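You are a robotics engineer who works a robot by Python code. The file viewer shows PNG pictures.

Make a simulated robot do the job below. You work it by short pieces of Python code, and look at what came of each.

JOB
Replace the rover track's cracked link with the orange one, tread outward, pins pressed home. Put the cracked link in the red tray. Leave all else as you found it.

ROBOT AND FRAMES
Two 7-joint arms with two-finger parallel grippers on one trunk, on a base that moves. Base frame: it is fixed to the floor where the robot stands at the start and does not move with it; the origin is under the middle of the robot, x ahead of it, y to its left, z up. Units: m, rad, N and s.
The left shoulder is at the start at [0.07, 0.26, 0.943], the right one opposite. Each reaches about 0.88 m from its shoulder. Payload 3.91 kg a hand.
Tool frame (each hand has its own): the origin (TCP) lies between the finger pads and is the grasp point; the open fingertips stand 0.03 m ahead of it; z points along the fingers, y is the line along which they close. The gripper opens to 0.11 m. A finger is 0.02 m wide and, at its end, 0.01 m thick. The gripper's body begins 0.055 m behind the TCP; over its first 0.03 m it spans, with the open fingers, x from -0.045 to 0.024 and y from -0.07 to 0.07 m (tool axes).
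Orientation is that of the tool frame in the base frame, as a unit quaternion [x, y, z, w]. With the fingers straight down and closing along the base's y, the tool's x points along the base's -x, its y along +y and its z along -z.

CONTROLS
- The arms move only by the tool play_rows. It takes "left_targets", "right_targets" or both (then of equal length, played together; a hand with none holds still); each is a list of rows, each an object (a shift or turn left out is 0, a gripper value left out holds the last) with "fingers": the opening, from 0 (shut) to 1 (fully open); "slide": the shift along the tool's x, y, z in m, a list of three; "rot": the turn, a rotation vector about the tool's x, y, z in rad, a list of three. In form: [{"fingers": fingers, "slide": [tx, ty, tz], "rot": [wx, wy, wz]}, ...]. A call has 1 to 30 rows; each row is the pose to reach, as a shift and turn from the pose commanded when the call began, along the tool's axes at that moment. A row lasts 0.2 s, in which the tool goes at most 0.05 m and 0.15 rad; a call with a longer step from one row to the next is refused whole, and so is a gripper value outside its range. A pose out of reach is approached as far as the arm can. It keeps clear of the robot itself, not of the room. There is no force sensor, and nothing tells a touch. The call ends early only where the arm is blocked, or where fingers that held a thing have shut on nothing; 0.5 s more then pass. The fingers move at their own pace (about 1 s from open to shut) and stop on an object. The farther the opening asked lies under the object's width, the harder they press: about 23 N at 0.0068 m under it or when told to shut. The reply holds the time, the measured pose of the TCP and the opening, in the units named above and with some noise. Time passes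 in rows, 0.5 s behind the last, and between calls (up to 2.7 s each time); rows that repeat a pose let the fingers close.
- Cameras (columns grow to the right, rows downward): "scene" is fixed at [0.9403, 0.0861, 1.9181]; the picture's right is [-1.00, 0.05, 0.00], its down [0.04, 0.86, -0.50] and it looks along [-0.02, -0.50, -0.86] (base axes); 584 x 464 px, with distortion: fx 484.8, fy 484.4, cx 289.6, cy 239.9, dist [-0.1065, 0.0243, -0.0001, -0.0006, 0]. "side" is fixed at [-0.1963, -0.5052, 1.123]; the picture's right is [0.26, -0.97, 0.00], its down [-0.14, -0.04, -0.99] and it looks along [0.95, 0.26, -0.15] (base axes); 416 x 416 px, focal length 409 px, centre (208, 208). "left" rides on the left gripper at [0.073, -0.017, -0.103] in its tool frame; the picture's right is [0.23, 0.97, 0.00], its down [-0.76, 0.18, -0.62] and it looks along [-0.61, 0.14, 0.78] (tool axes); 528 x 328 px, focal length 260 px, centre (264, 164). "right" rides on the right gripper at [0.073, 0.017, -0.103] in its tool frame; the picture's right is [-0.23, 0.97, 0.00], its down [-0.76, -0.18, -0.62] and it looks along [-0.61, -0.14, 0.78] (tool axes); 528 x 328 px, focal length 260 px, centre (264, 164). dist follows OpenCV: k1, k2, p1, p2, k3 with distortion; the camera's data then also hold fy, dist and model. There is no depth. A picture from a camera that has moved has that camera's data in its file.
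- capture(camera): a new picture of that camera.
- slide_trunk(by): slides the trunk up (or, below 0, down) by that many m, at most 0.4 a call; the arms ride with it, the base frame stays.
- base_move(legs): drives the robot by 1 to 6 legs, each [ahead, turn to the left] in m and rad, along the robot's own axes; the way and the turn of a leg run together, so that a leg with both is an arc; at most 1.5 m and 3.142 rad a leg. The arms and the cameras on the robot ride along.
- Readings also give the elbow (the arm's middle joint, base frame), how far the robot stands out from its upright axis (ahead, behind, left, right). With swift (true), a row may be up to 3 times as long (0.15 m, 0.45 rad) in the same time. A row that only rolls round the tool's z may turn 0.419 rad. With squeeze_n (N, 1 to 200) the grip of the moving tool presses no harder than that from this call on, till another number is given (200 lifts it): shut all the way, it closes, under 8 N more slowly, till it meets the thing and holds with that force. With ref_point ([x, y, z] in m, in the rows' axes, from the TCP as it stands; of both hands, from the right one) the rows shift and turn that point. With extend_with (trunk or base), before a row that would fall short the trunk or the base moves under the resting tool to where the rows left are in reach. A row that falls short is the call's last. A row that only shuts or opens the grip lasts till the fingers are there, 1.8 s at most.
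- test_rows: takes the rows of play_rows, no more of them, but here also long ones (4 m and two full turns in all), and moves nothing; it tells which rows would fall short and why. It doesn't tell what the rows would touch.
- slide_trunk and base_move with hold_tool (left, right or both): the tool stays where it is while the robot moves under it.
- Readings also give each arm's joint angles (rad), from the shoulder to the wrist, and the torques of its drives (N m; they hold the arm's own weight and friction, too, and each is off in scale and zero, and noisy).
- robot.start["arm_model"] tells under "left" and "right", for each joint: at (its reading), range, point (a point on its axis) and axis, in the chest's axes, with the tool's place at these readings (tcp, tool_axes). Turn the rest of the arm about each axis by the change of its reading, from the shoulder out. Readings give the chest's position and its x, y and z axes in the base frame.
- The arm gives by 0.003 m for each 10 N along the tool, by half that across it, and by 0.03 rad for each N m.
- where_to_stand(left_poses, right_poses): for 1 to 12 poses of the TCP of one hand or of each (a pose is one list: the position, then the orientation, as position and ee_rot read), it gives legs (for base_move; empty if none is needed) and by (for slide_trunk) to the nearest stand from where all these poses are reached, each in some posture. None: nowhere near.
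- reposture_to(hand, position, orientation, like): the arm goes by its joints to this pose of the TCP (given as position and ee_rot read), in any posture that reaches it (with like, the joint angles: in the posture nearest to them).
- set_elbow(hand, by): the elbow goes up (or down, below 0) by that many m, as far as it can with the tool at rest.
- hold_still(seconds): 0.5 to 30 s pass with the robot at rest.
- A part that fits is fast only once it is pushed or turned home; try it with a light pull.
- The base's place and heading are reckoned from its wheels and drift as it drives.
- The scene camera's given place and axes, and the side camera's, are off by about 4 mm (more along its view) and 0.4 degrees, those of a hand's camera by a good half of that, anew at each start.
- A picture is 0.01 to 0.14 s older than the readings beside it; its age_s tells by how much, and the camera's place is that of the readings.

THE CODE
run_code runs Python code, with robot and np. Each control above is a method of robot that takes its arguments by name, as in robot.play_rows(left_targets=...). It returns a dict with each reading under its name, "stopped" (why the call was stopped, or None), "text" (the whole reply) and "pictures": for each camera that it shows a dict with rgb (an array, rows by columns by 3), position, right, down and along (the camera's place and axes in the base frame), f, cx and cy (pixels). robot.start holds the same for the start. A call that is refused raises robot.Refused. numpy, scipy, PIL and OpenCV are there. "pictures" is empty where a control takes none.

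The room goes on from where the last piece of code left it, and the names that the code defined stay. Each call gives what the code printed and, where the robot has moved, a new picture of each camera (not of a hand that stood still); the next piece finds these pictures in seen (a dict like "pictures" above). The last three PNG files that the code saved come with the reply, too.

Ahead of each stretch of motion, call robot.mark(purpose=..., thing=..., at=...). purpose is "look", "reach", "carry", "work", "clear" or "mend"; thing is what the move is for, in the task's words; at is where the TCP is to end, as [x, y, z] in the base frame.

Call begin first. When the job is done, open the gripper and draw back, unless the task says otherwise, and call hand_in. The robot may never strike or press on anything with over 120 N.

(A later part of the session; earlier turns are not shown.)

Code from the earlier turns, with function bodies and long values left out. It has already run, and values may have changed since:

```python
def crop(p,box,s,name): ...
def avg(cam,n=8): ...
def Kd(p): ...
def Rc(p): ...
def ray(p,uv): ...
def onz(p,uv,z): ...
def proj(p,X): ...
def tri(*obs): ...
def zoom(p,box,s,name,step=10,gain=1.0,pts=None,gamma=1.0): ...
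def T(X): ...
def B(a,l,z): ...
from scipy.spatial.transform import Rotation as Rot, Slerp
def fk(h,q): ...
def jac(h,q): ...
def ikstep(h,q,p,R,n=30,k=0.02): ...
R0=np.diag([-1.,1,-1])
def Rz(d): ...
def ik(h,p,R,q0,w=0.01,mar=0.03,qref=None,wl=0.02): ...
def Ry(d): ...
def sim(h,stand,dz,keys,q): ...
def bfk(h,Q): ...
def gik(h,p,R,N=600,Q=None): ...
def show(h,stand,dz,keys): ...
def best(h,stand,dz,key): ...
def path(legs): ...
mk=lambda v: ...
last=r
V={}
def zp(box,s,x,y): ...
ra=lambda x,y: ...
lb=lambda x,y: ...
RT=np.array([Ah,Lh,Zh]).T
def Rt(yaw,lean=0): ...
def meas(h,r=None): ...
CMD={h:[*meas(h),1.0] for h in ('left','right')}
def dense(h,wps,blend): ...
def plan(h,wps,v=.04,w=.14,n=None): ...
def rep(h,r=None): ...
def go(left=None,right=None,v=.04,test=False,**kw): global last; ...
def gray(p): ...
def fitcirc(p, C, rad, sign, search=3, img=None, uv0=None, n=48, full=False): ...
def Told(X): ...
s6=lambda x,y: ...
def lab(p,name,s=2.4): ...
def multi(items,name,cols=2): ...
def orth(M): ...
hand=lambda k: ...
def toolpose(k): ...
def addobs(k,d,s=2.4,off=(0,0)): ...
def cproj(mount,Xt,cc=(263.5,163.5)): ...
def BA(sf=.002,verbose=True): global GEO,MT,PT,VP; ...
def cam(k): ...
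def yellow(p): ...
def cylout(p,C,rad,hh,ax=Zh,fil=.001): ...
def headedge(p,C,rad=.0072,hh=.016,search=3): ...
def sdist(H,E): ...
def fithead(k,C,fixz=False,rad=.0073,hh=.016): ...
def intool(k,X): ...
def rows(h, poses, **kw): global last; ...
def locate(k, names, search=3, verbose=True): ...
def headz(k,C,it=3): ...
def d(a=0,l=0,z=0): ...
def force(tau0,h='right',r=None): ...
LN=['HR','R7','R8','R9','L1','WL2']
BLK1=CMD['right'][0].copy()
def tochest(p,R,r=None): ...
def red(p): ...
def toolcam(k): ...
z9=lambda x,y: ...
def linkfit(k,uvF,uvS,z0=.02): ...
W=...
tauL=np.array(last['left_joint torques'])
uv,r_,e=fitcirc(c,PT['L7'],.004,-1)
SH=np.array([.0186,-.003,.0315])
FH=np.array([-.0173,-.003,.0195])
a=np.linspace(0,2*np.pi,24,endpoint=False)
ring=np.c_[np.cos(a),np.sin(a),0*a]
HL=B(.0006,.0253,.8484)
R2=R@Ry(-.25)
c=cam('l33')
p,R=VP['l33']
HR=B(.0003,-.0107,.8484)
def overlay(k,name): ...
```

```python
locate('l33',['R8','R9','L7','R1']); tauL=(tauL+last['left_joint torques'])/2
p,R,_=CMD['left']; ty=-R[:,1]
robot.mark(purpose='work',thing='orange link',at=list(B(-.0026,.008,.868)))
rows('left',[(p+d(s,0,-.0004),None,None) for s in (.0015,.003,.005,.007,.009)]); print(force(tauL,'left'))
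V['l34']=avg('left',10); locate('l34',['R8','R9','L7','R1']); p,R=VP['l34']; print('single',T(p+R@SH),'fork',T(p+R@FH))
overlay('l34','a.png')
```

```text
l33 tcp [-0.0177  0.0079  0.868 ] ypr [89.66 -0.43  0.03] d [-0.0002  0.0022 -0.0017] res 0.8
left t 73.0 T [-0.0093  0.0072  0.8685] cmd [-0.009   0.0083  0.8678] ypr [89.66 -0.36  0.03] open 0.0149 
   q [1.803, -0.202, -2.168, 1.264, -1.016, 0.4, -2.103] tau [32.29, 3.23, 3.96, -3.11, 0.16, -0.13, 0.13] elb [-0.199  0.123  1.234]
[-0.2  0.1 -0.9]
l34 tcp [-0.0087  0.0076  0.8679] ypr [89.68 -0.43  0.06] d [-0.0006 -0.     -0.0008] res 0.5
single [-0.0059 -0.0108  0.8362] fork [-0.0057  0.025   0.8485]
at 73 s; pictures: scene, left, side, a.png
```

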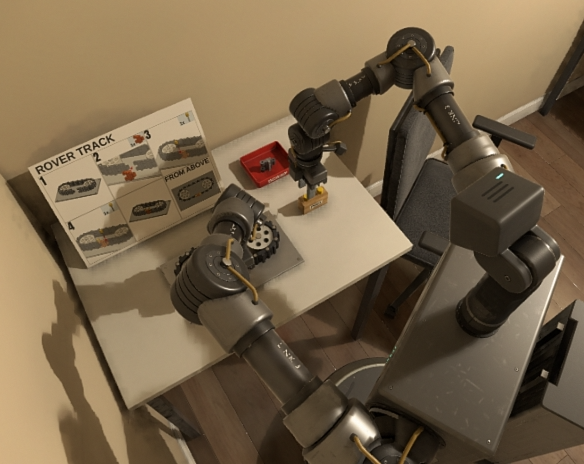

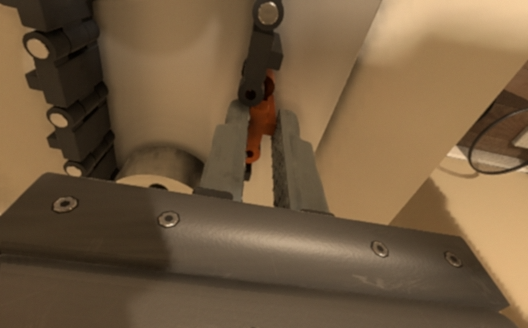

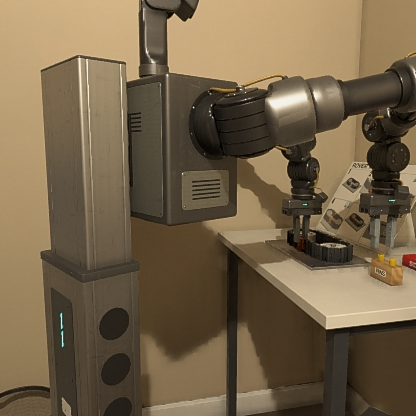

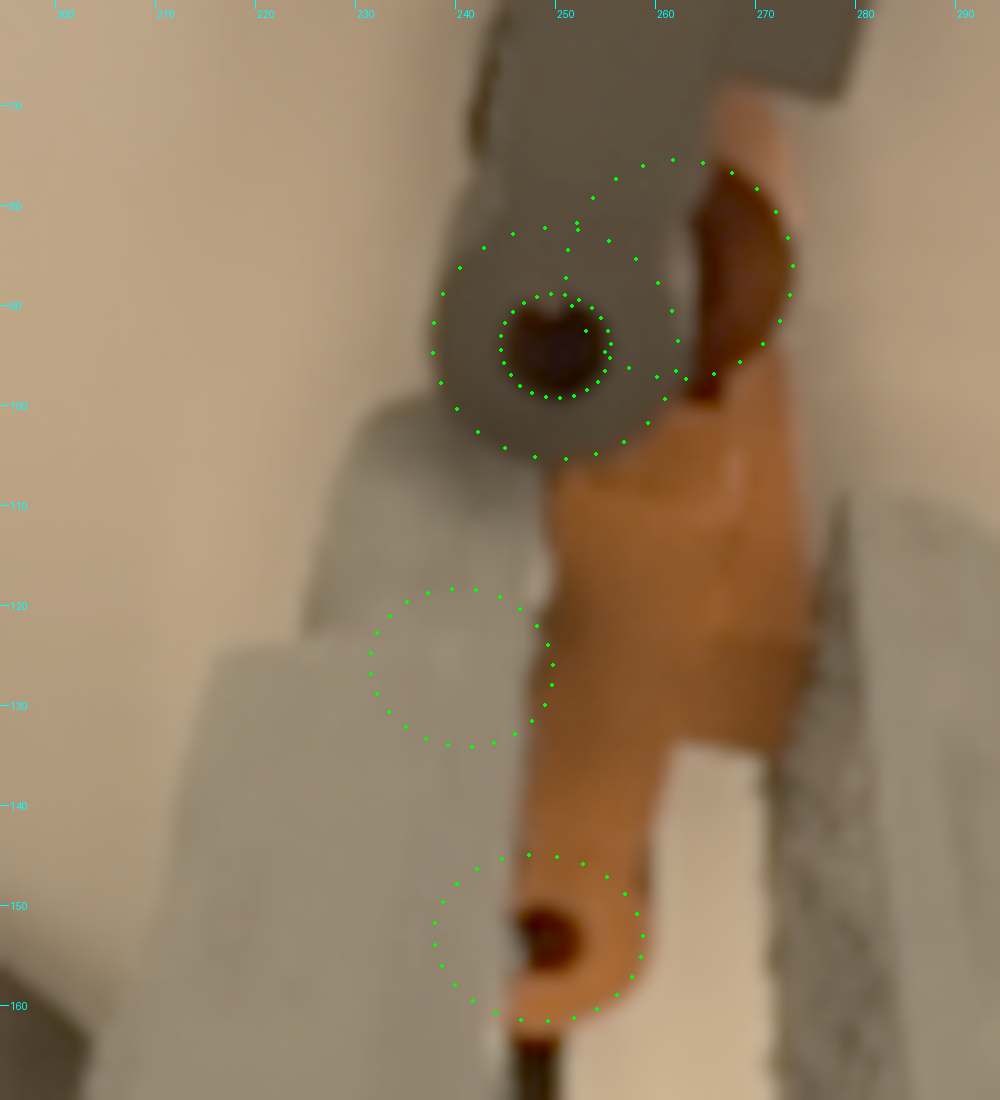

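```python
p,R,_=CMD['left']
rows('left',[(p+d(s,.0002,0),None,None) for s in (.002,.004,.0055,.0061)]); print(force(tauL,'left'))
V['l35']=avg('left',10); locate('l35',['R8','R9','L7','R1','HR']); p,R=VP['l35']; print('single',T(p+R@SH),'fork',T(p+R@FH))
overlay('l35','a.png')
```

```text
left t 74.0 T [-0.0027  0.0077  0.8673] cmd [-0.0029  0.0085  0.8678] ypr [89.66 -0.47 -0.  ] open 0.0149 
   q [1.799, -0.218, -2.178, 1.227, -1.016, 0.419, -2.121] tau [31.8, 2.77, 3.68, -3.86, 0.1, 0.03, 0.08] elb [-0.197  0.116  1.23 ]
[ 0.   0.5 -0.6]
l35 tcp [-0.0029  0.0075  0.8678] ypr [89.71 -0.44  0.04] d [-0.0005  0.0005 -0.0004] res 0.5
single [ 0.     -0.0108  0.8361] fork [0.0002 0.025  0.8484]
at 74 s; pictures: scene, left, side, a.png
```

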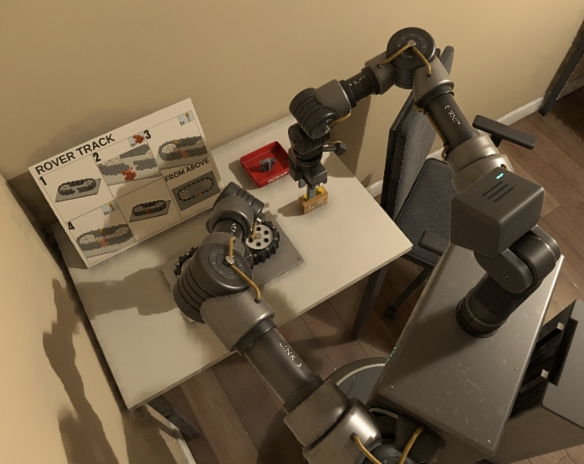

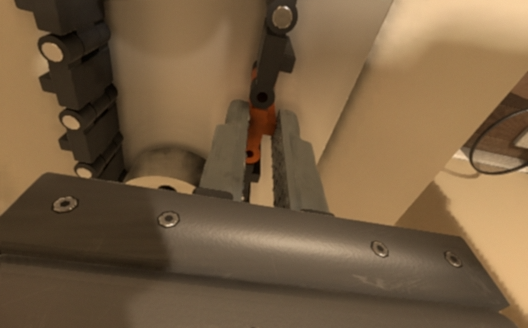

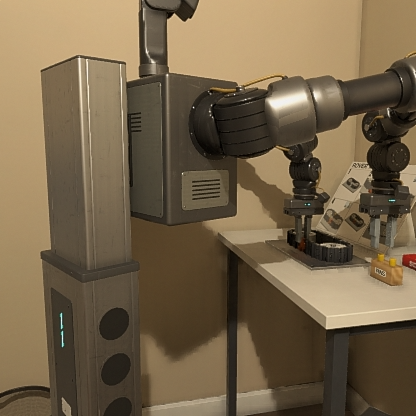

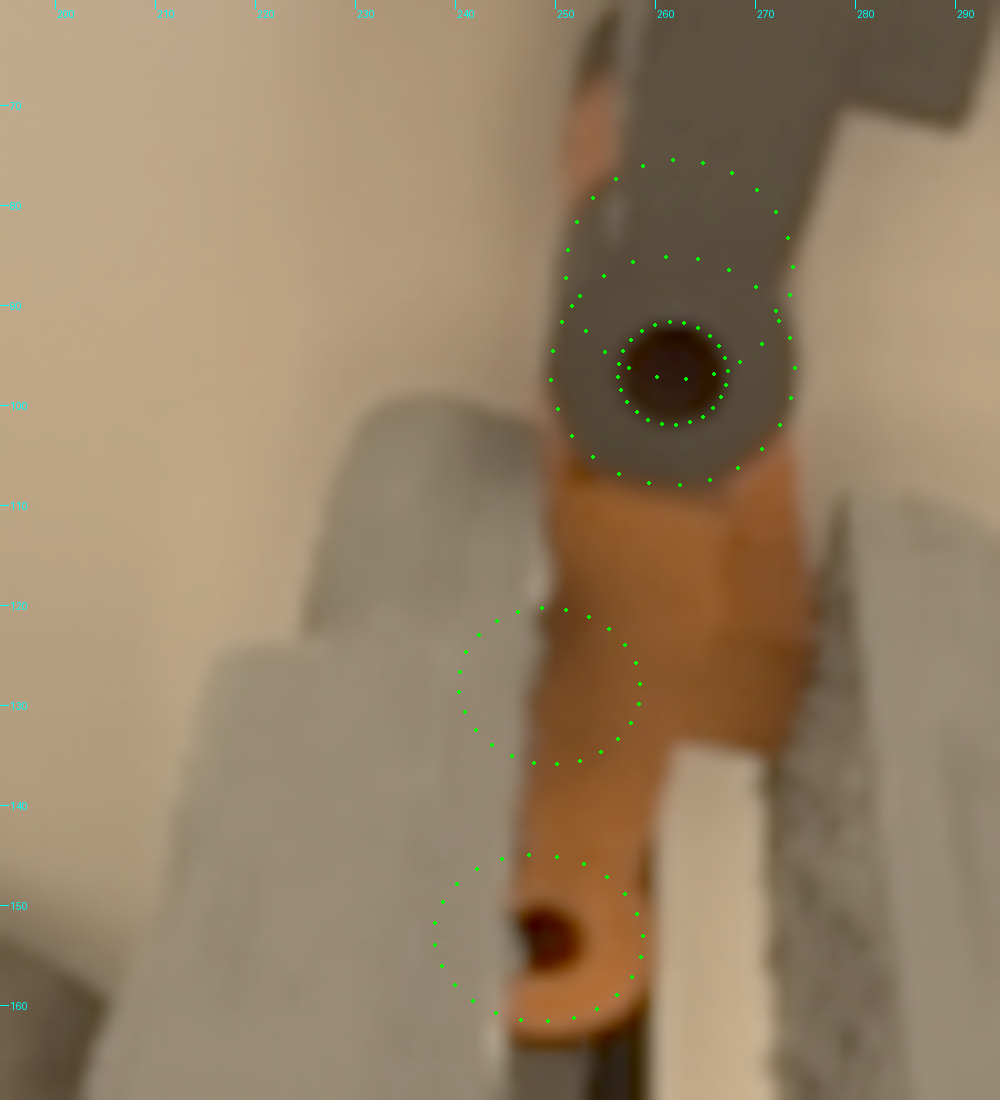

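```python
p,R,_=CMD['left']
rows('left',[(p+d(.0003,.0001,0),None,None)])
robot.mark(purpose='clear',thing='orange link',at=list(B(-.08,.22,1.0)))
rows('left',[(None,None,.26)])
V['l36']=avg('left',10); locate('l36',['R8','R9','L7','R1','HR']); c=cam('l36')
uv,r_,e=fitcirc(c,HL,.0024,1,img=red(c)); print('fork hole',T(onz(c,uv,.8484)),r_,e)
overlay('l36','a.png')
x,E=fithead('r22',B(.078,-.2504,.8445)); print('r22',T(x),intool('r22',x))
x,E=fithead('r28',B(.078,-.2504,.8445)); print('r28',T(x),intool('r28',x))
x,E=fithead('r28',B(.078,-.295,.8445)); print('r28',T(x),intool('r28',x))
x,E=fithead('r22',B(.078,-.295,.8445)); print('r22',T(x),intool('r22',x))
```

```text
left t 74.5 T [-0.002   0.0081  0.868 ] cmd [-0.0026  0.0086  0.8678] ypr [89.66 -0.47 -0.  ] open 0.0149 
   q [1.799, -0.218, -2.18, 1.223, -1.016, 0.421, -2.122] tau [31.72, 3.51, 3.65, -3.96, 0.21, 0.01, 0.05] elb [-0.197  0.116  1.23 ]
left t 75.3 T [-0.0018  0.0081  0.8678] cmd [-0.0026  0.0086  0.8678] ypr [89.66 -0.39  0.14] open 0.0291 
   q [1.799, -0.218, -2.18, 1.222, -1.016, 0.422, -2.124] tau [32.49, 2.78, 3.92, -3.68, 0.14, -0.05, 0.09] elb [-0.198  0.115  1.227]
l36 tcp [-0.002   0.0081  0.8675] ypr [89.66 -0.43  0.05] d [-0.      0.0014 -0.0005] res 0.7
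fork hole [0.0007 0.0257 0.8484] 0.002415904665541432 0.05072510565777937
r22 [ 0.0783 -0.2494  0.8428] [-0.0012 -0.      0.0348]
r28 [ 0.0772 -0.2491  0.8431] [-0.0006  0.0011  0.0649]
r28 [ 0.0768 -0.2942  0.8464] [0.0445 0.0011 0.0615]
r22 [ 0.0779 -0.2947  0.8454] [ 0.0442 -0.      0.0323]
at 75 s; pictures: scene, left, side, a.png
```

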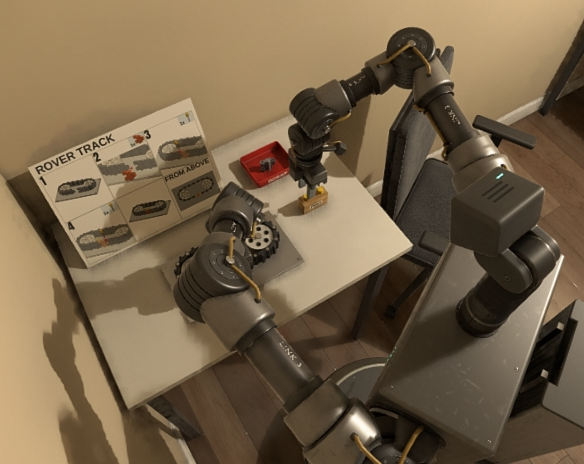

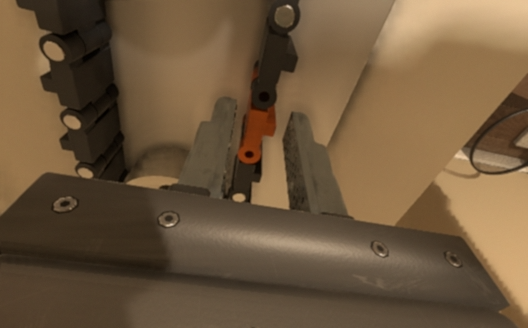

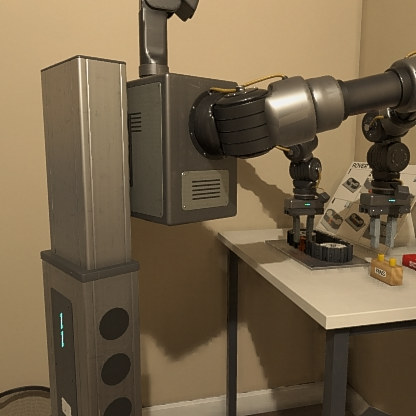

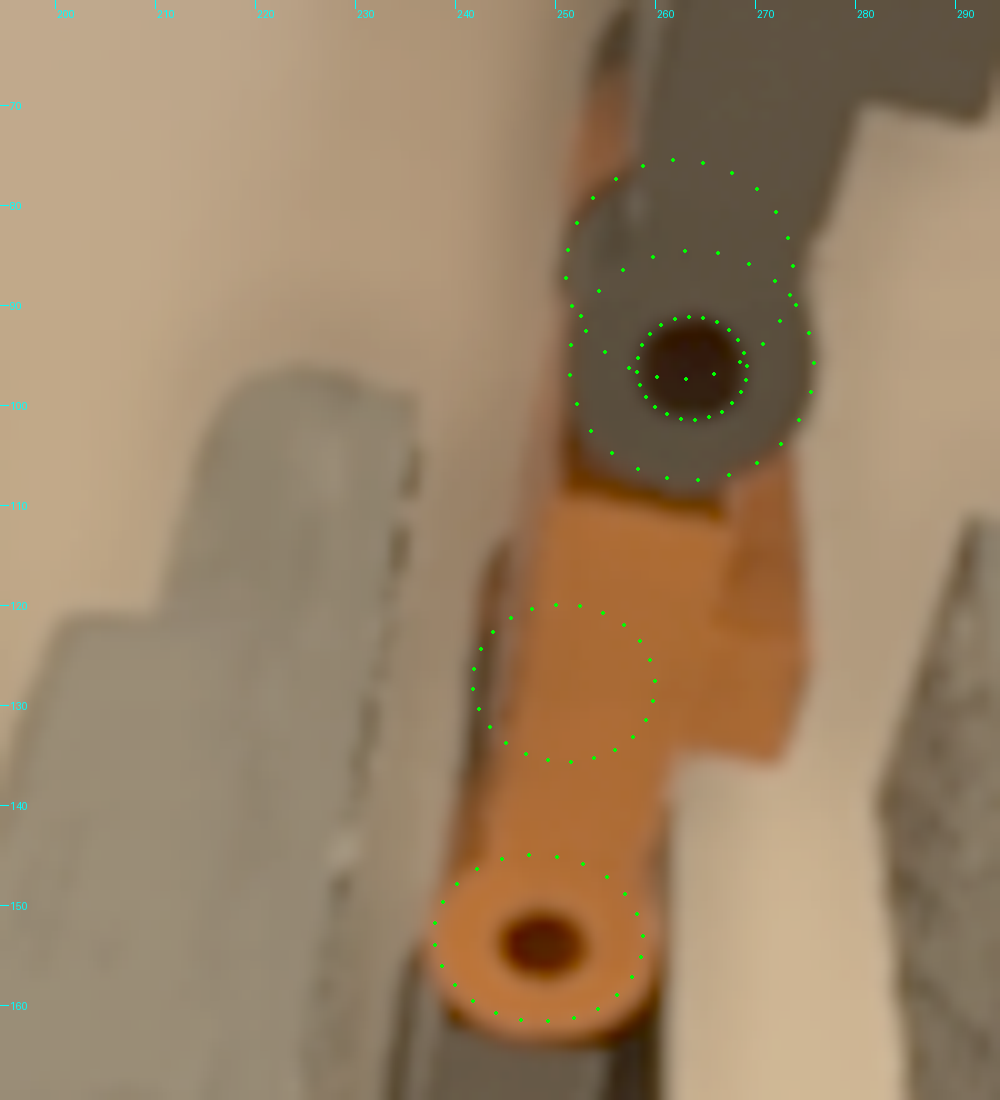

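```python
p,R,_=CMD['left']; tg=BLK1+d(0,.0002,-.0015)
robot.mark(purpose='reach',thing='left track pin',at=list(tg))
go(left=[(p+d(z=.025),None,None,.015),(p+d(-.01,.03,.06),),(B(-.08,.22,1.0),)],right=[(tg,None,.25)],v=.045)
V['r37']=avg('right',10); V['l37']=avg('left',6)
x,E=fithead('r37',B(.078,-.2504,.8452),True); print('r37',T(x),intool('r37',x))
x,E=fithead('r37',B(.078,-.2504,.8452)); print('r37',T(x),intool('r37',x))
x,E=fithead('r37',B(.078,-.295,.8452),True); print('r37',T(x),intool('r37',x))
zoom(V['r37'],(200,10,320,170),6,'a.png')
```

```text
left t 77.6 T [-0.0792  0.2178  1.0009] cmd [-0.08  0.22  1.  ] ypr [89.66 -0.25  0.05] open 0.0291 
   q [2.103, 0.284, -2.22, 1.552, -1.098, 0.515, -2.393] tau [31.89, -0.19, 4.3, -4.52, 0.03, 0.01, 0.13] elb [-0.312  0.275  1.334]
right t 77.6 T [ 0.0785 -0.2495  0.877 ] cmd [ 0.0781 -0.2502  0.877 ] ypr [89.55 -0.06  0.22] open 0.0279 
   q [1.826, 0.67, -2.079, 1.838, -1.183, 0.105, 1.613] tau [21.7, -1.36, 8.38, -0.43, -0.04, 0.0, -0.03] elb [ 0.038 -0.466  1.224]
r37 [ 0.0755 -0.2521  0.8452] [0.002  0.0002 0.0303]
r37 [ 0.076  -0.2503  0.8419] [ 0.0002 -0.0002  0.0336]
r37 [ 0.0755 -0.2958  0.8452] [ 0.0457 -0.0001  0.0302]
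at 78 s; pictures: scene, right, left, side, a.png
```

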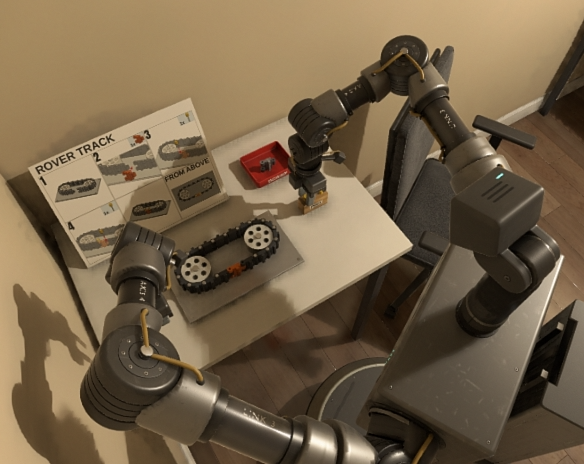

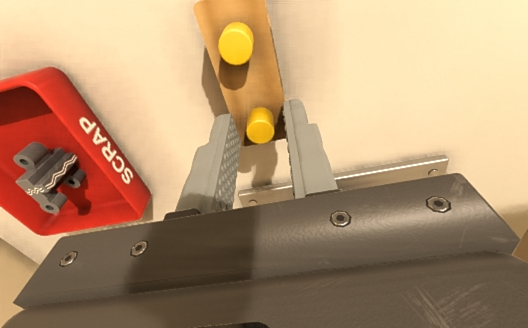

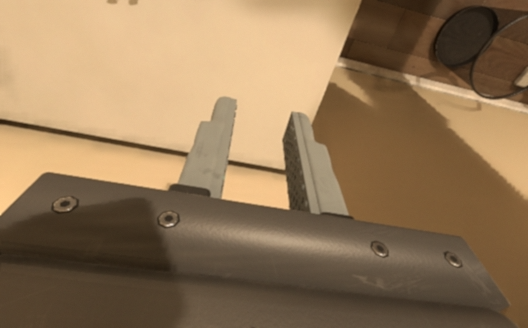

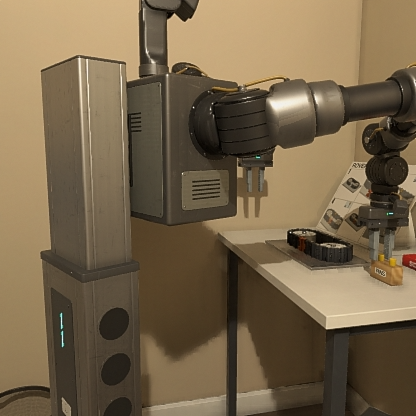

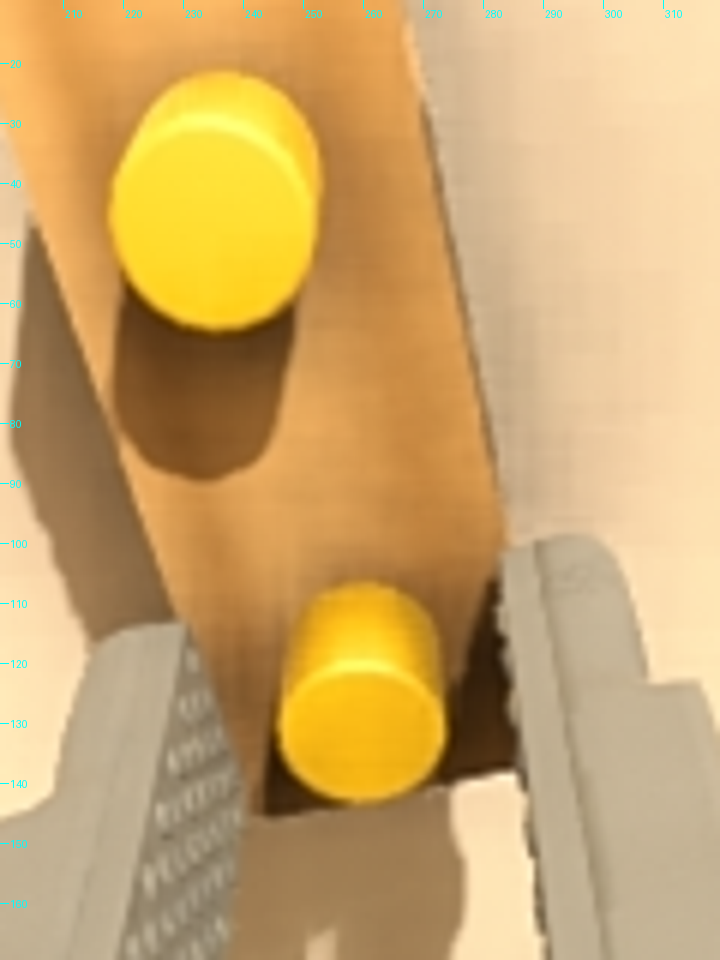

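```python
p=CMD['right'][0]+d(z=-.002); BLK1g=p.copy(); tau0b=np.array(last['right_joint torques'])
rows('right',[(p,None,.2),(None,None,0)]); print(force(tau0b))
V['r38']=avg('right',8)
tg=B(.0007,.0254,.926)
robot.mark(purpose='carry',thing='left track pin',at=list(tg))
go(right=[(p+d(z=.042),None,None,.012),(p+d(-.005,.015,.06),None,None,.025),(B(.008,0,.938),),(tg,None,None,.015)],v=.04)
V['r39']=avg('right',12); locate('r39',['HR','R7','R8','R9']); tau0c=np.array(last['right_joint torques'])
multi([(V['r18'],(235,70,290,155),10,dict(gamma=.6)),(V['r39'],(235,70,290,155),10,dict(gamma=.6))],'a.png')
```

```text
right t 78.3 T [ 0.0775 -0.2508  0.8759] cmd [ 0.0781 -0.2502  0.875 ] ypr [89.55 -0.06  0.22] open 0.0135 
   q [1.822, 0.672, -2.079, 1.838, -1.183, 0.103, 1.611] tau [20.55, -1.85, 8.22, -0.91, 0.18, -0.04, -0.09] elb [ 0.039 -0.469  1.228]
[ 0.7  0.8 -2.2]
right t 81.6 T [0.0019 0.0269 0.9268] cmd [0.0007 0.0254 0.926 ] ypr [89.55  0.05  0.25] open 0.0135 
   q [1.827, -0.045, -1.969, 1.293, -1.241, 0.361, 1.822] tau [24.4, 3.3, 7.81, -2.13, 0.08, -0.07, 0.0] elb [-0.027 -0.209  1.248]
r39 tcp [0.001  0.0265 0.926 ] ypr [89.54 -0.03  0.06] d [ 0.0008 -0.0001  0.0001] res 0.5
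at 82 s; pictures: scene, right, side, a.png
```

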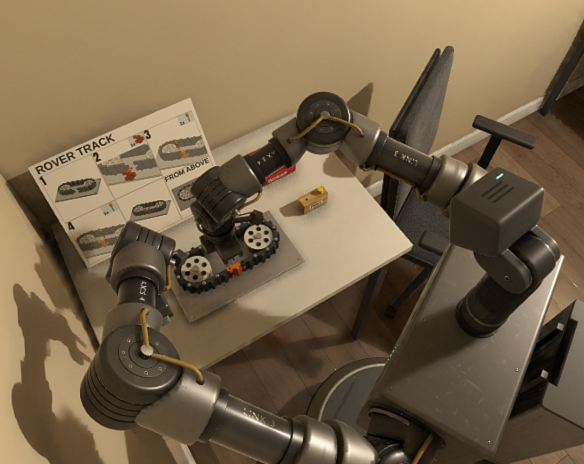

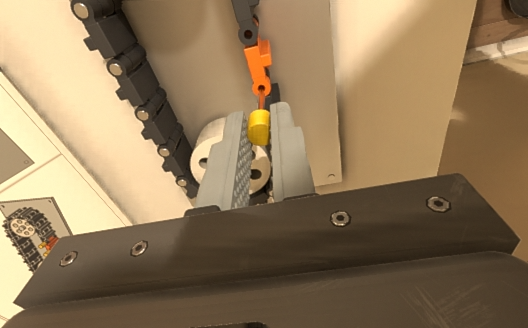

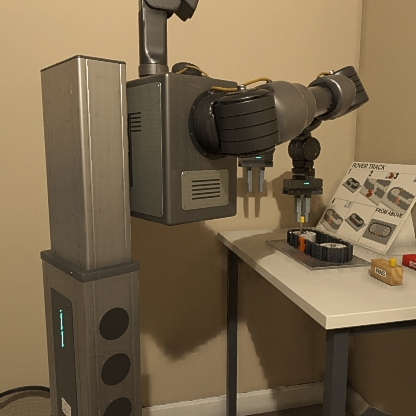

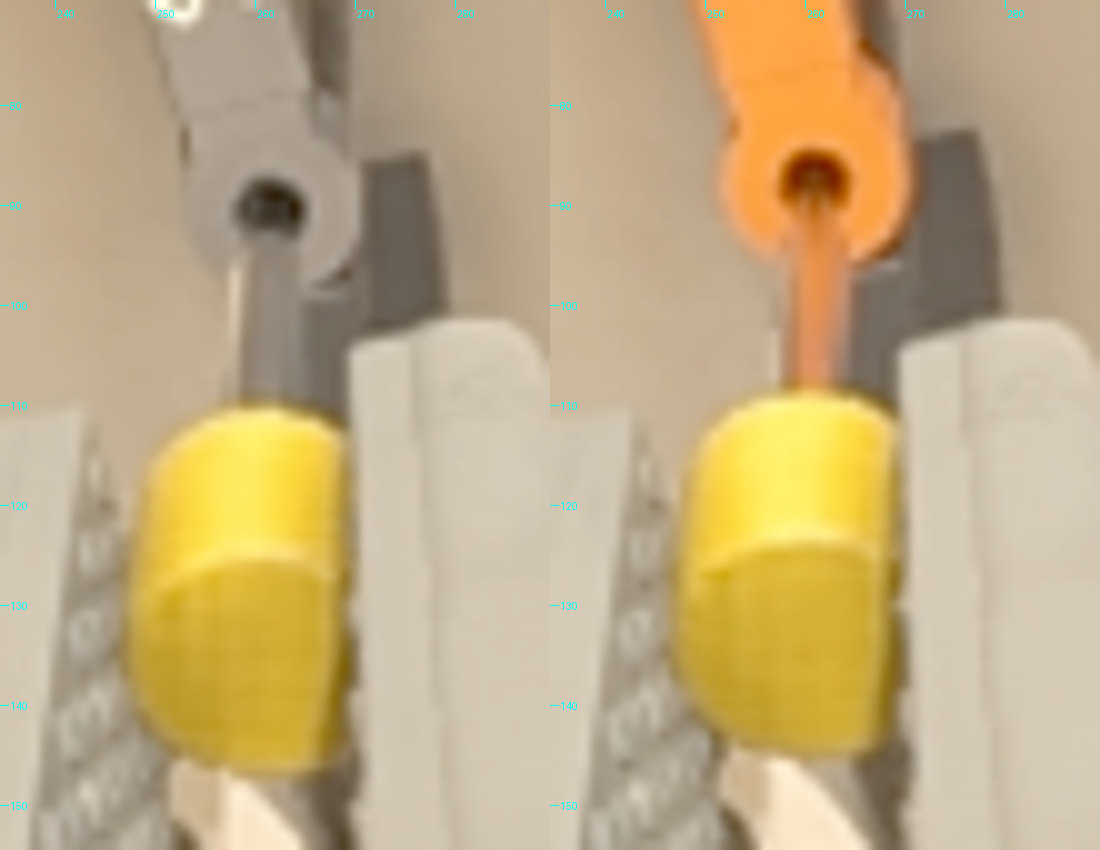

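```python
c=cam('r39'); uv,r_,e=fitcirc(c,HL,.0025,1,img=red(c)); X=onz(c,uv,.8484); print(uv,r_,e,T(X),intool('r39',X),intool('r39',HL))
def pinpts(zh,x=0): return cproj(MT['right'],np.vstack([np.array([x,0,zh+.035])+.0025*ring[::2],[[x,0,zh+.04]]]))
sd39=avg('side',12)
multi([(V['r19'],(248,78,274,112),16,dict(pts=pinpts(.0302))),(V['r18'],(248,78,274,112),16,dict(gamma=.6,pts=pinpts(.0302))),(V['r39'],(248,78,274,112),16,dict(pts=pinpts(.0317))),(V['r39'],(248,78,274,112),16),(sd39,(286,210,316,248),14)],'a.png',3)
```

```text
[261.0044  87.8137] 0.002478952962154784 0.26664112523980416 [0.0007 0.0257 0.8484] [0.0009 0.0002 0.0776] [0.0013 0.0003 0.0776]
at 82 s; pictures: a.png
```

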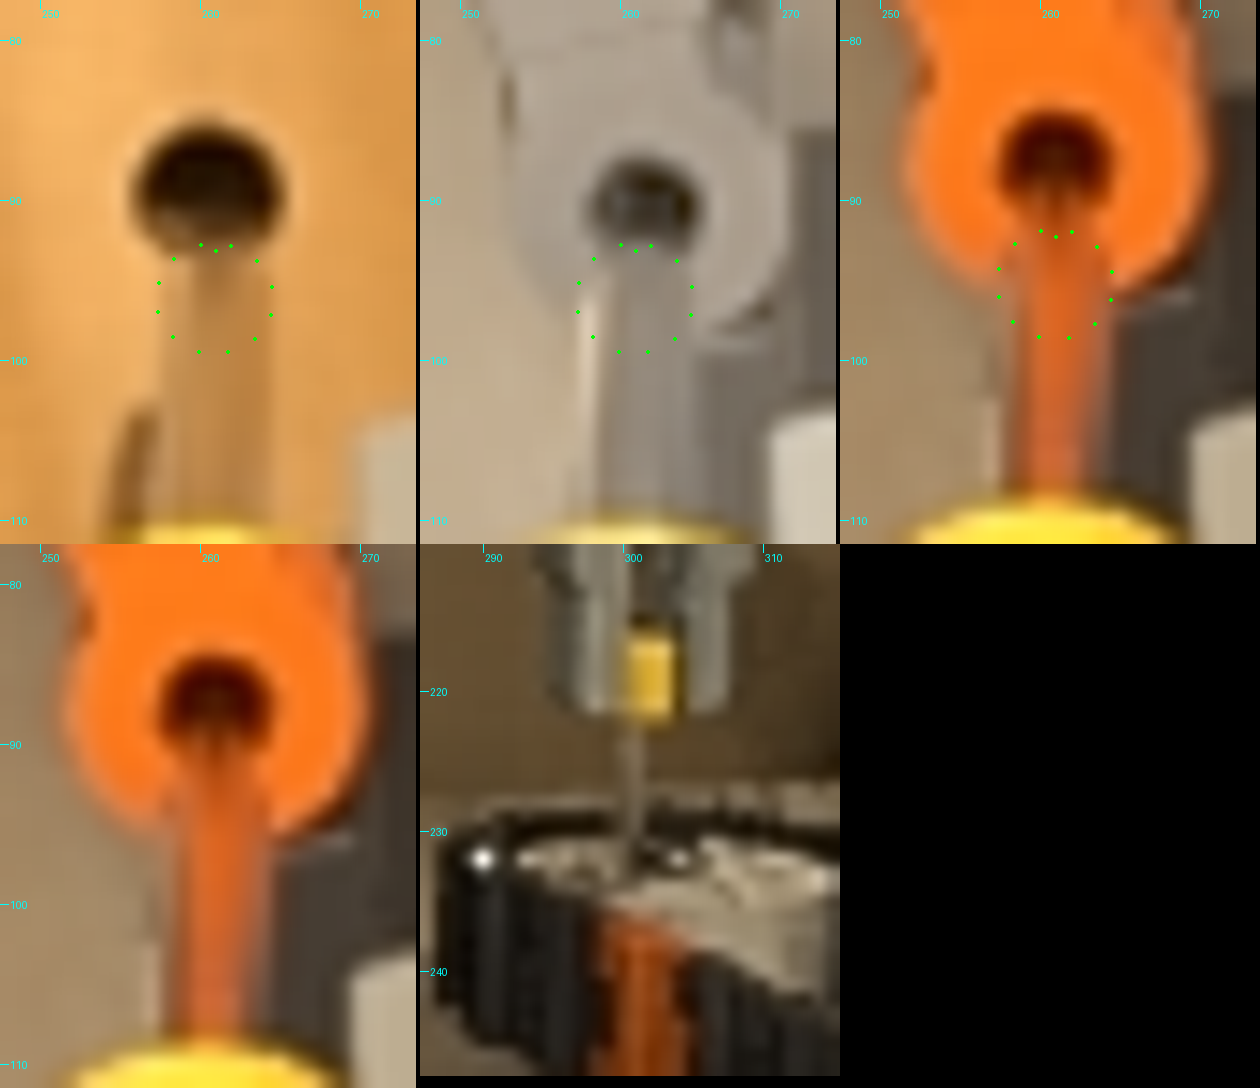

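```python
G=CMD['right'][0]+d(-.0002,-.0009,0)
robot.mark(purpose='work',thing='left track pin',at=list(B(.0006,.0253,.88)))
rows('right',[(G+d(z=-z),None,None) for z in (.001,.003,.006,.009,.012,.014)]); print(force(tau0c))
V['r40']=avg('right',10); locate('r40',['HR','R7','R8','R9']); c=cam('r40'); print(intool('r40',HL))
zoom(V['r40'],(230,40,290,155),9,'a.png',gamma=.7,pts=proj(c,np.vstack([HL+.006*ring,HL+.0027*ring[::2]])))
```

```text
right t 83.2 T [0.0011 0.0242 0.9133] cmd [0.0005 0.0245 0.912 ] ypr [89.55  0.05  0.25] open 0.0135 
   q [1.803, -0.042, -1.972, 1.3, -1.23, 0.335, 1.827] tau [24.43, 2.83, 7.57, -1.83, 0.1, -0.09, 0.0] elb [-0.022 -0.211  1.24 ]
[-0.1  0.  -1. ]
r40 tcp [0.0002 0.0247 0.9123] ypr [89.6  -0.07  0.12] d [ 0.0001 -0.0001  0.0006] res 0.4
[-0.0006 -0.0006  0.0639]
at 83 s; pictures: scene, right, side, a.png
```

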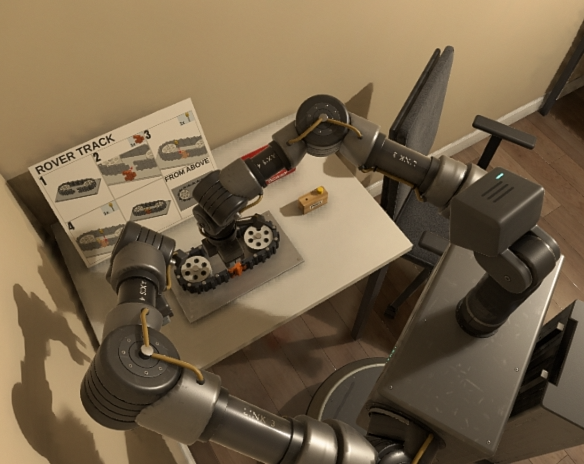

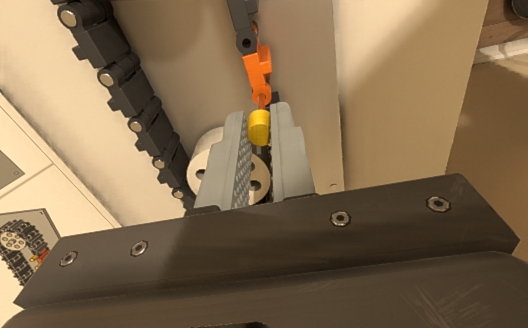

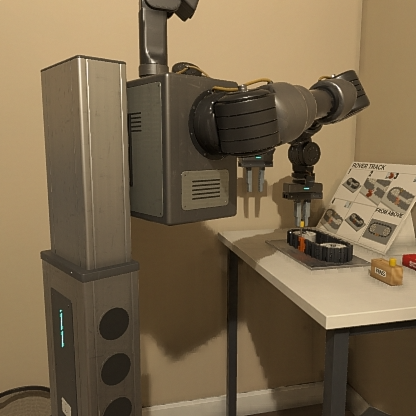

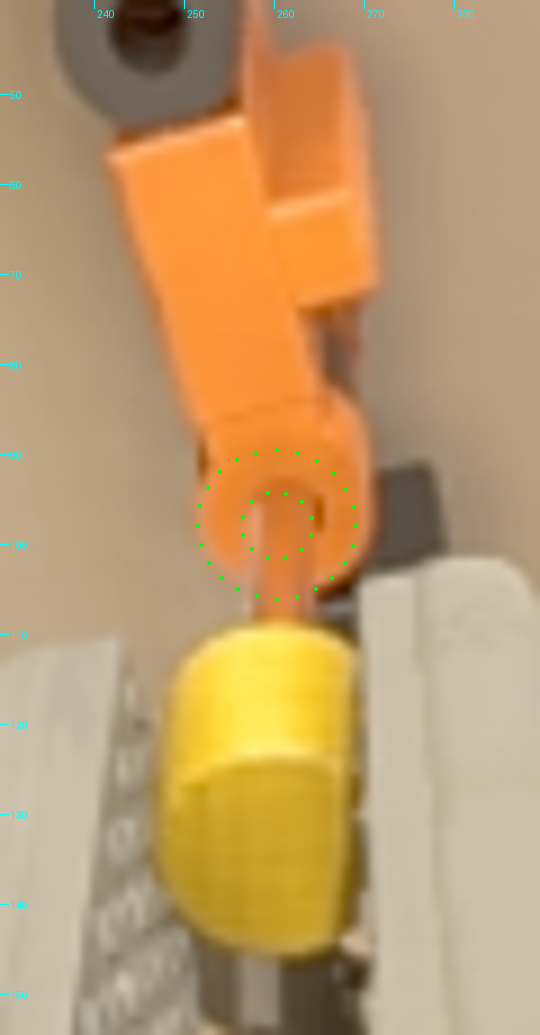

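```python
G=CMD['right'][0]+d(.0004,.0006,0)
rows('right',[(G+d(z=-z),None,None) for z in (.001,.003,.005,.008,.011,.014)]); print(force(tau0c))
V['r41']=avg('right',10); locate('r41',['HR','R7','R8','R9']); c=cam('r41'); print(intool('r41',HL))
zoom(V['r41'],(230,35,290,155),9,'a.png',gamma=.7,pts=proj(c,np.vstack([HL+.006*ring,HL+.0027*ring[::2]])))
```

```text
right t 84.8 T [0.0012 0.0262 0.8983] cmd [0.0009 0.0251 0.898 ] ypr [89.55  0.05  0.25] open 0.0135 
   q [1.777, -0.047, -1.983, 1.286, -1.218, 0.318, 1.822] tau [23.73, 1.57, 7.15, -2.23, 0.06, 0.05, -0.08] elb [-0.022 -0.207  1.228]
[-0.1 -0.  -2.2]
r41 tcp [0.0007 0.0253 0.8987] ypr [89.61 -0.13  0.14] d [-0.0003  0.0009  0.0005] res 0.6
[ 0.0001 -0.      0.0503]
at 85 s; pictures: scene, right, side, a.png
```

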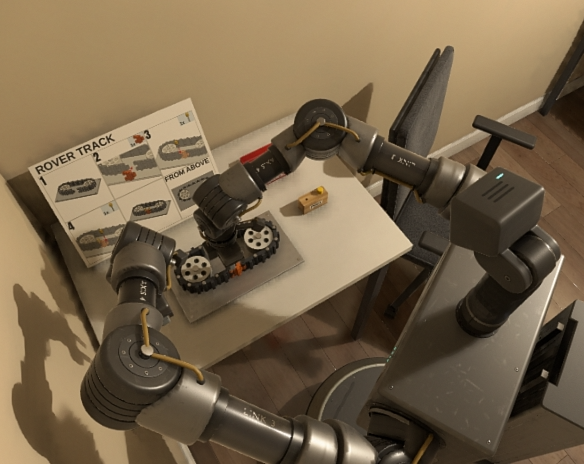

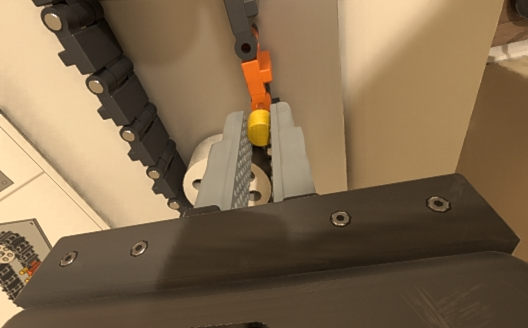

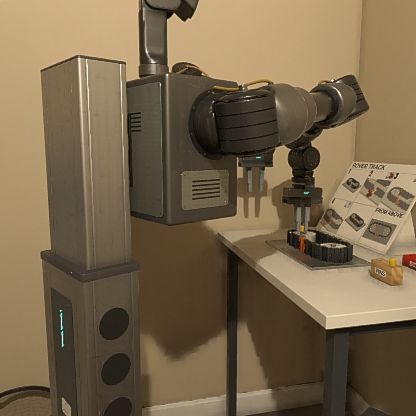

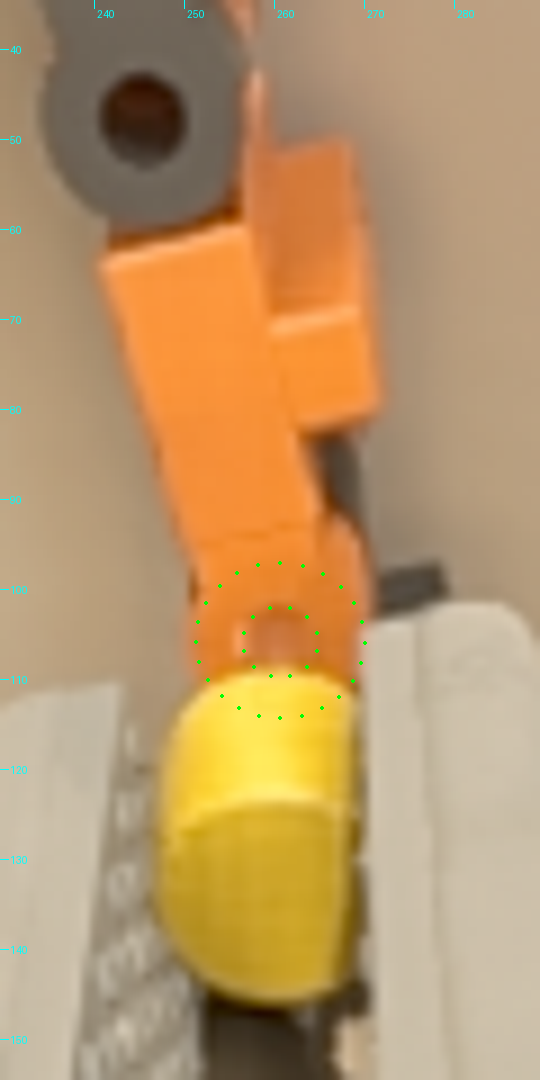

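```python
G=CMD['right'][0].copy()
rows('right',[(G+d(z=-z),None,None) for z in (.002,.0045,.007,.0095,.012,.0145,.017,.019,.021,.0225)]); print(force(tau0c))
V['r42']=avg('right',10); locate('r42',['HR','R7','R8','R9']); c=cam('r42'); print(intool('r42',HL)); sd42=avg('side',10)
multi([(V['r16'],(230,35,290,155),7,dict(gamma=.7)),(V['r41'],(230,35,290,155),7,dict(gamma=.7)),(V['r42'],(230,35,290,155),7,dict(gamma=.7))],'a.png',3)
```

```text
right t 87.0 T [0.0012 0.0253 0.8802] cmd [0.0009 0.0251 0.8755] ypr [89.55 -0.14  0.08] open 0.0135 
   q [1.74, -0.052, -1.995, 1.271, -1.201, 0.29, 1.815] tau [19.44, 0.81, 5.73, -1.5, 0.21, -0.02, -0.09] elb [-0.021 -0.201  1.218]
[ -0.2   0.6 -10.5]
r42 tcp [0.0005 0.0254 0.8793] ypr [89.59 -0.07  0.03] d [ 0.0005 -0.0002  0.0003] res 1.0
[ 0.0002 -0.0001  0.0309]
at 87 s; pictures: scene, right, side, a.png
```

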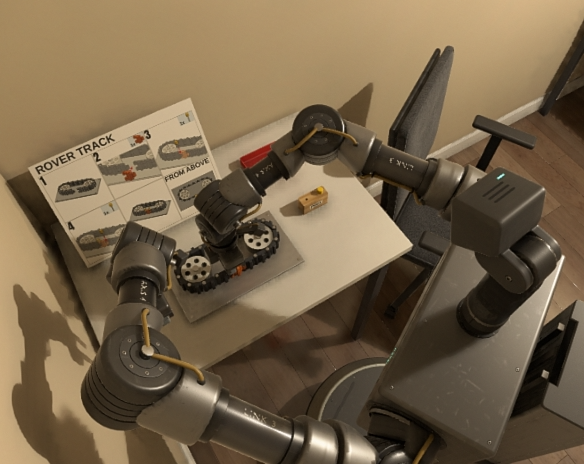

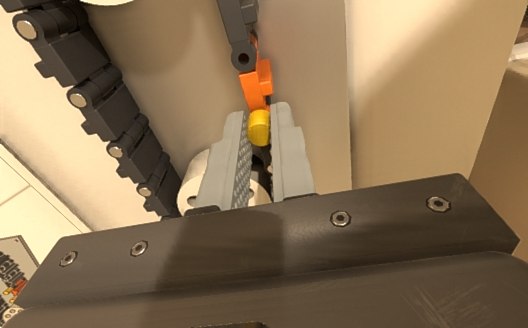

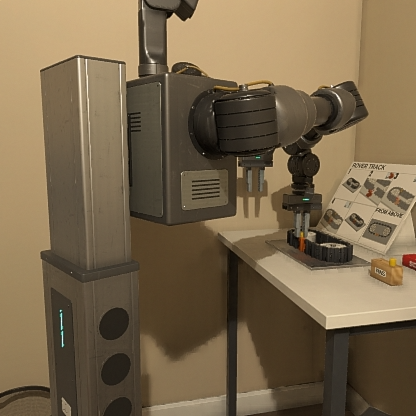

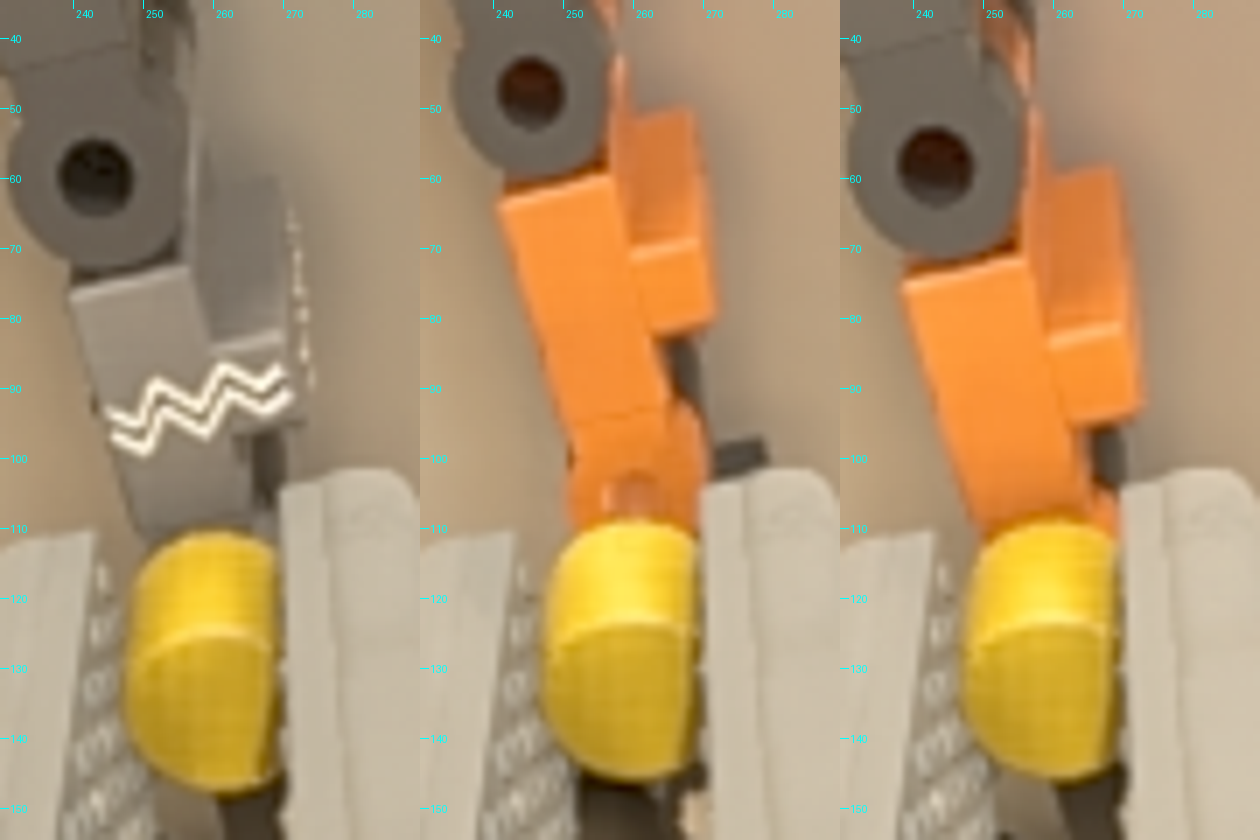

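```python
G=CMD['right'][0].copy()
rows('right',[(G+d(z=-z),None,None) for z in (.001,.002)]); print(force(tau0c))
V['r43']=avg('right',10); locate('r43',['HR','R7','R8','R9'])
rows('right',[(np.r_[G[:2],z],None,None) for z in (.877,.8795,.8806)]); print(force(tau0c))
V['r44']=avg('right',10); locate('r44',['HR','R7','R8','R9'])
multi([(V[k],(230,35,290,155),7,dict(gamma=.7)) for k in ('r42','r43','r44')],'a.png',3)
```

```text
right t 87.6 T [0.0011 0.0253 0.8801] cmd [0.0009 0.0251 0.8735] ypr [89.55 -0.11 -0.03] open 0.0135 
   q [1.74, -0.052, -1.995, 1.269, -1.203, 0.288, 1.815] tau [17.39, 0.7, 4.97, -1.17, 0.31, -0.14, -0.08] elb [-0.02  -0.207  1.212]
[  0.    1.  -14.7]
r43 tcp [0.0005 0.0255 0.8793] ypr [89.58 -0.07 -0.03] d [ 0.0005 -0.0002  0.0003] res 0.8
right t 88.4 T [0.0013 0.0253 0.8801] cmd [0.0009 0.0251 0.8806] ypr [89.55  0.05  0.25] open 0.0135 
   q [1.742, -0.051, -1.991, 1.274, -1.204, 0.288, 1.815] tau [27.01, 2.6, 8.68, -1.95, -0.08, 0.08, 0.01] elb [-0.02  -0.203  1.212]
[-0.9 -0.7  4.6]
r44 tcp [0.0006 0.0255 0.8793] ypr [89.62  0.    0.13] d [ 0.0005 -0.0003  0.0003] res 0.8
at 88 s; pictures: scene, side, a.png
```

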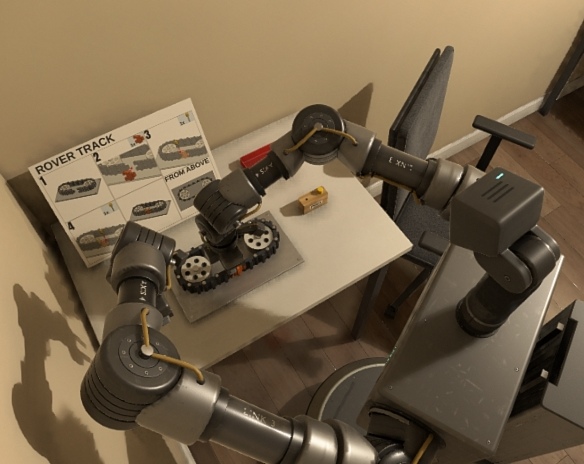

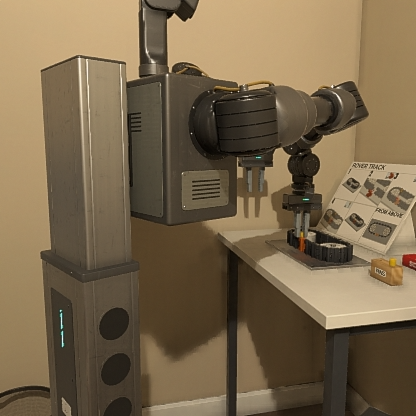

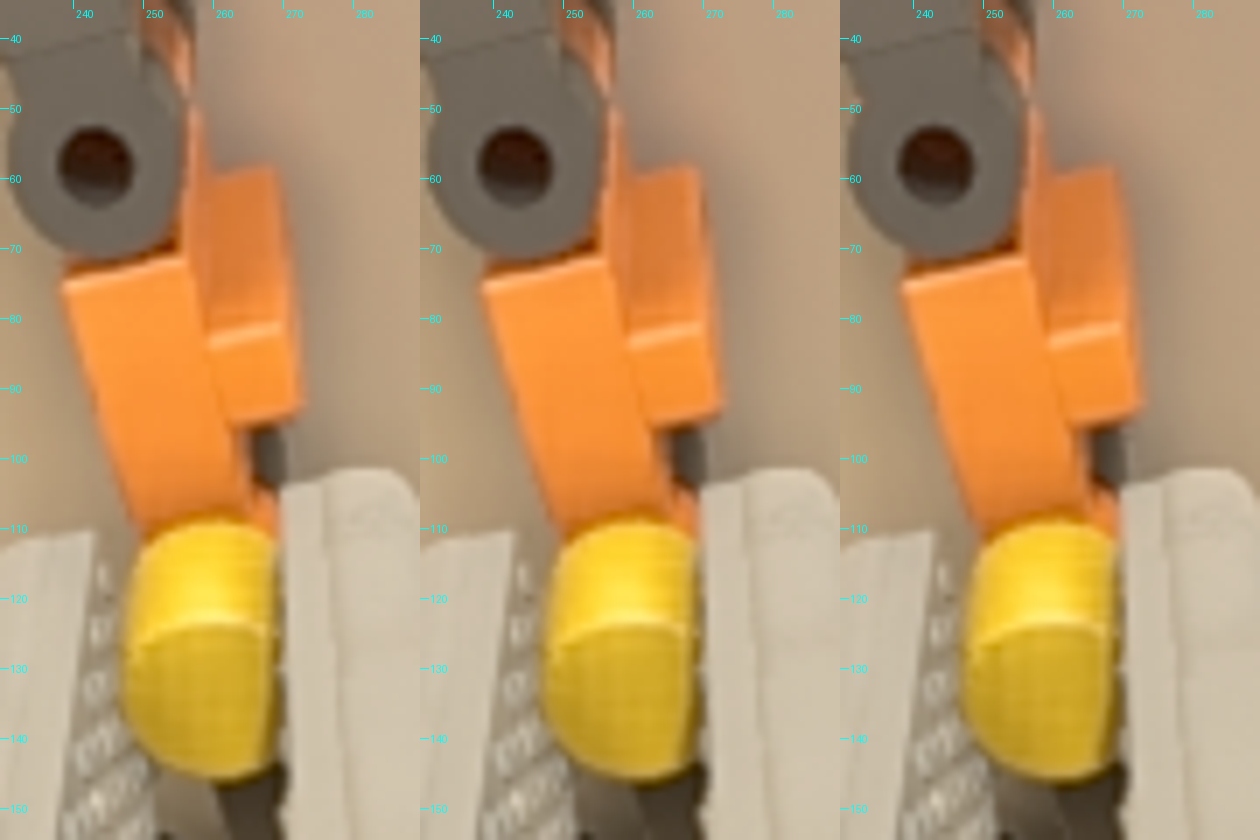

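```python
p=CMD['right'][0]+d(z=-.001)
robot.mark(purpose='clear',thing='left track pin',at=list(p+d(z=.03)))
rows('right',[(p,None,None),(None,None,.25)])
V['r45']=avg('right',10); locate('r45',LN); print('pin L now',headz('r45',B(.0006,.0253,.849)),'at start',headz('r15',B(.0006,.0253,.849)))
tg=B(.078,-.2952,.8755)
robot.mark(purpose='reach',thing='right track pin',at=list(tg))
go(right=[(p+d(z=.024),None,None,.02),(B(.01,-.01,.914),),(B(.072,-.27,.91),),(tg+d(z=.022),None,None,.02),(tg,None,None,.012)],v=.045)
V['r46']=avg('right',10)
x,E=fithead('r46',B(.078,-.295,.843)); print(T(x),intool('r46',x))
p,R=toolpose('r46'); x,E=fithead('r46',p+R@np.array([0,0,.032]),True); print(T(x),intool('r46',x))
multi([(V[k],(220,35,300,165),7,dict(gamma=.8)) for k in ('r45','r46')],'a.png',2)
```

```text
right t 89.5 T [0.0004 0.0256 0.8807] cmd [0.0009 0.0251 0.8796] ypr [89.66  0.03  0.36] open 0.0275 
   q [1.742, -0.052, -1.991, 1.269, -1.206, 0.291, 1.813] tau [24.54, 2.35, 7.53, -1.84, 0.02, 0.0, -0.02] elb [-0.02  -0.203  1.212]
r45 tcp [0.0009 0.0257 0.8804] ypr [89.61 -0.07  0.21] d [ 0.0017 -0.0009  0.0004] res 0.9
pin L now [0.0006 0.0253 0.8482] at start [0.0005 0.0253 0.8491]
right t 92.6 T [ 0.077  -0.2958  0.8752] cmd [ 0.078  -0.2952  0.8755] ypr [89.55 -0.03  0.11] open 0.0275 
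   q [1.848, 0.785, -2.108, 1.906, -1.19, 0.077, 1.557] tau [19.33, -1.98, 8.28, -0.79, 0.1, -0.07, -0.05] elb [ 0.031 -0.507  1.227]
[ 0.0787 -0.2934  0.8425] [-0.0022 -0.0014  0.0325]
[ 0.0786 -0.2937  0.843 ] [-0.0019 -0.0013  0.032 ]
at 93 s; pictures: scene, right, side, a.png
```

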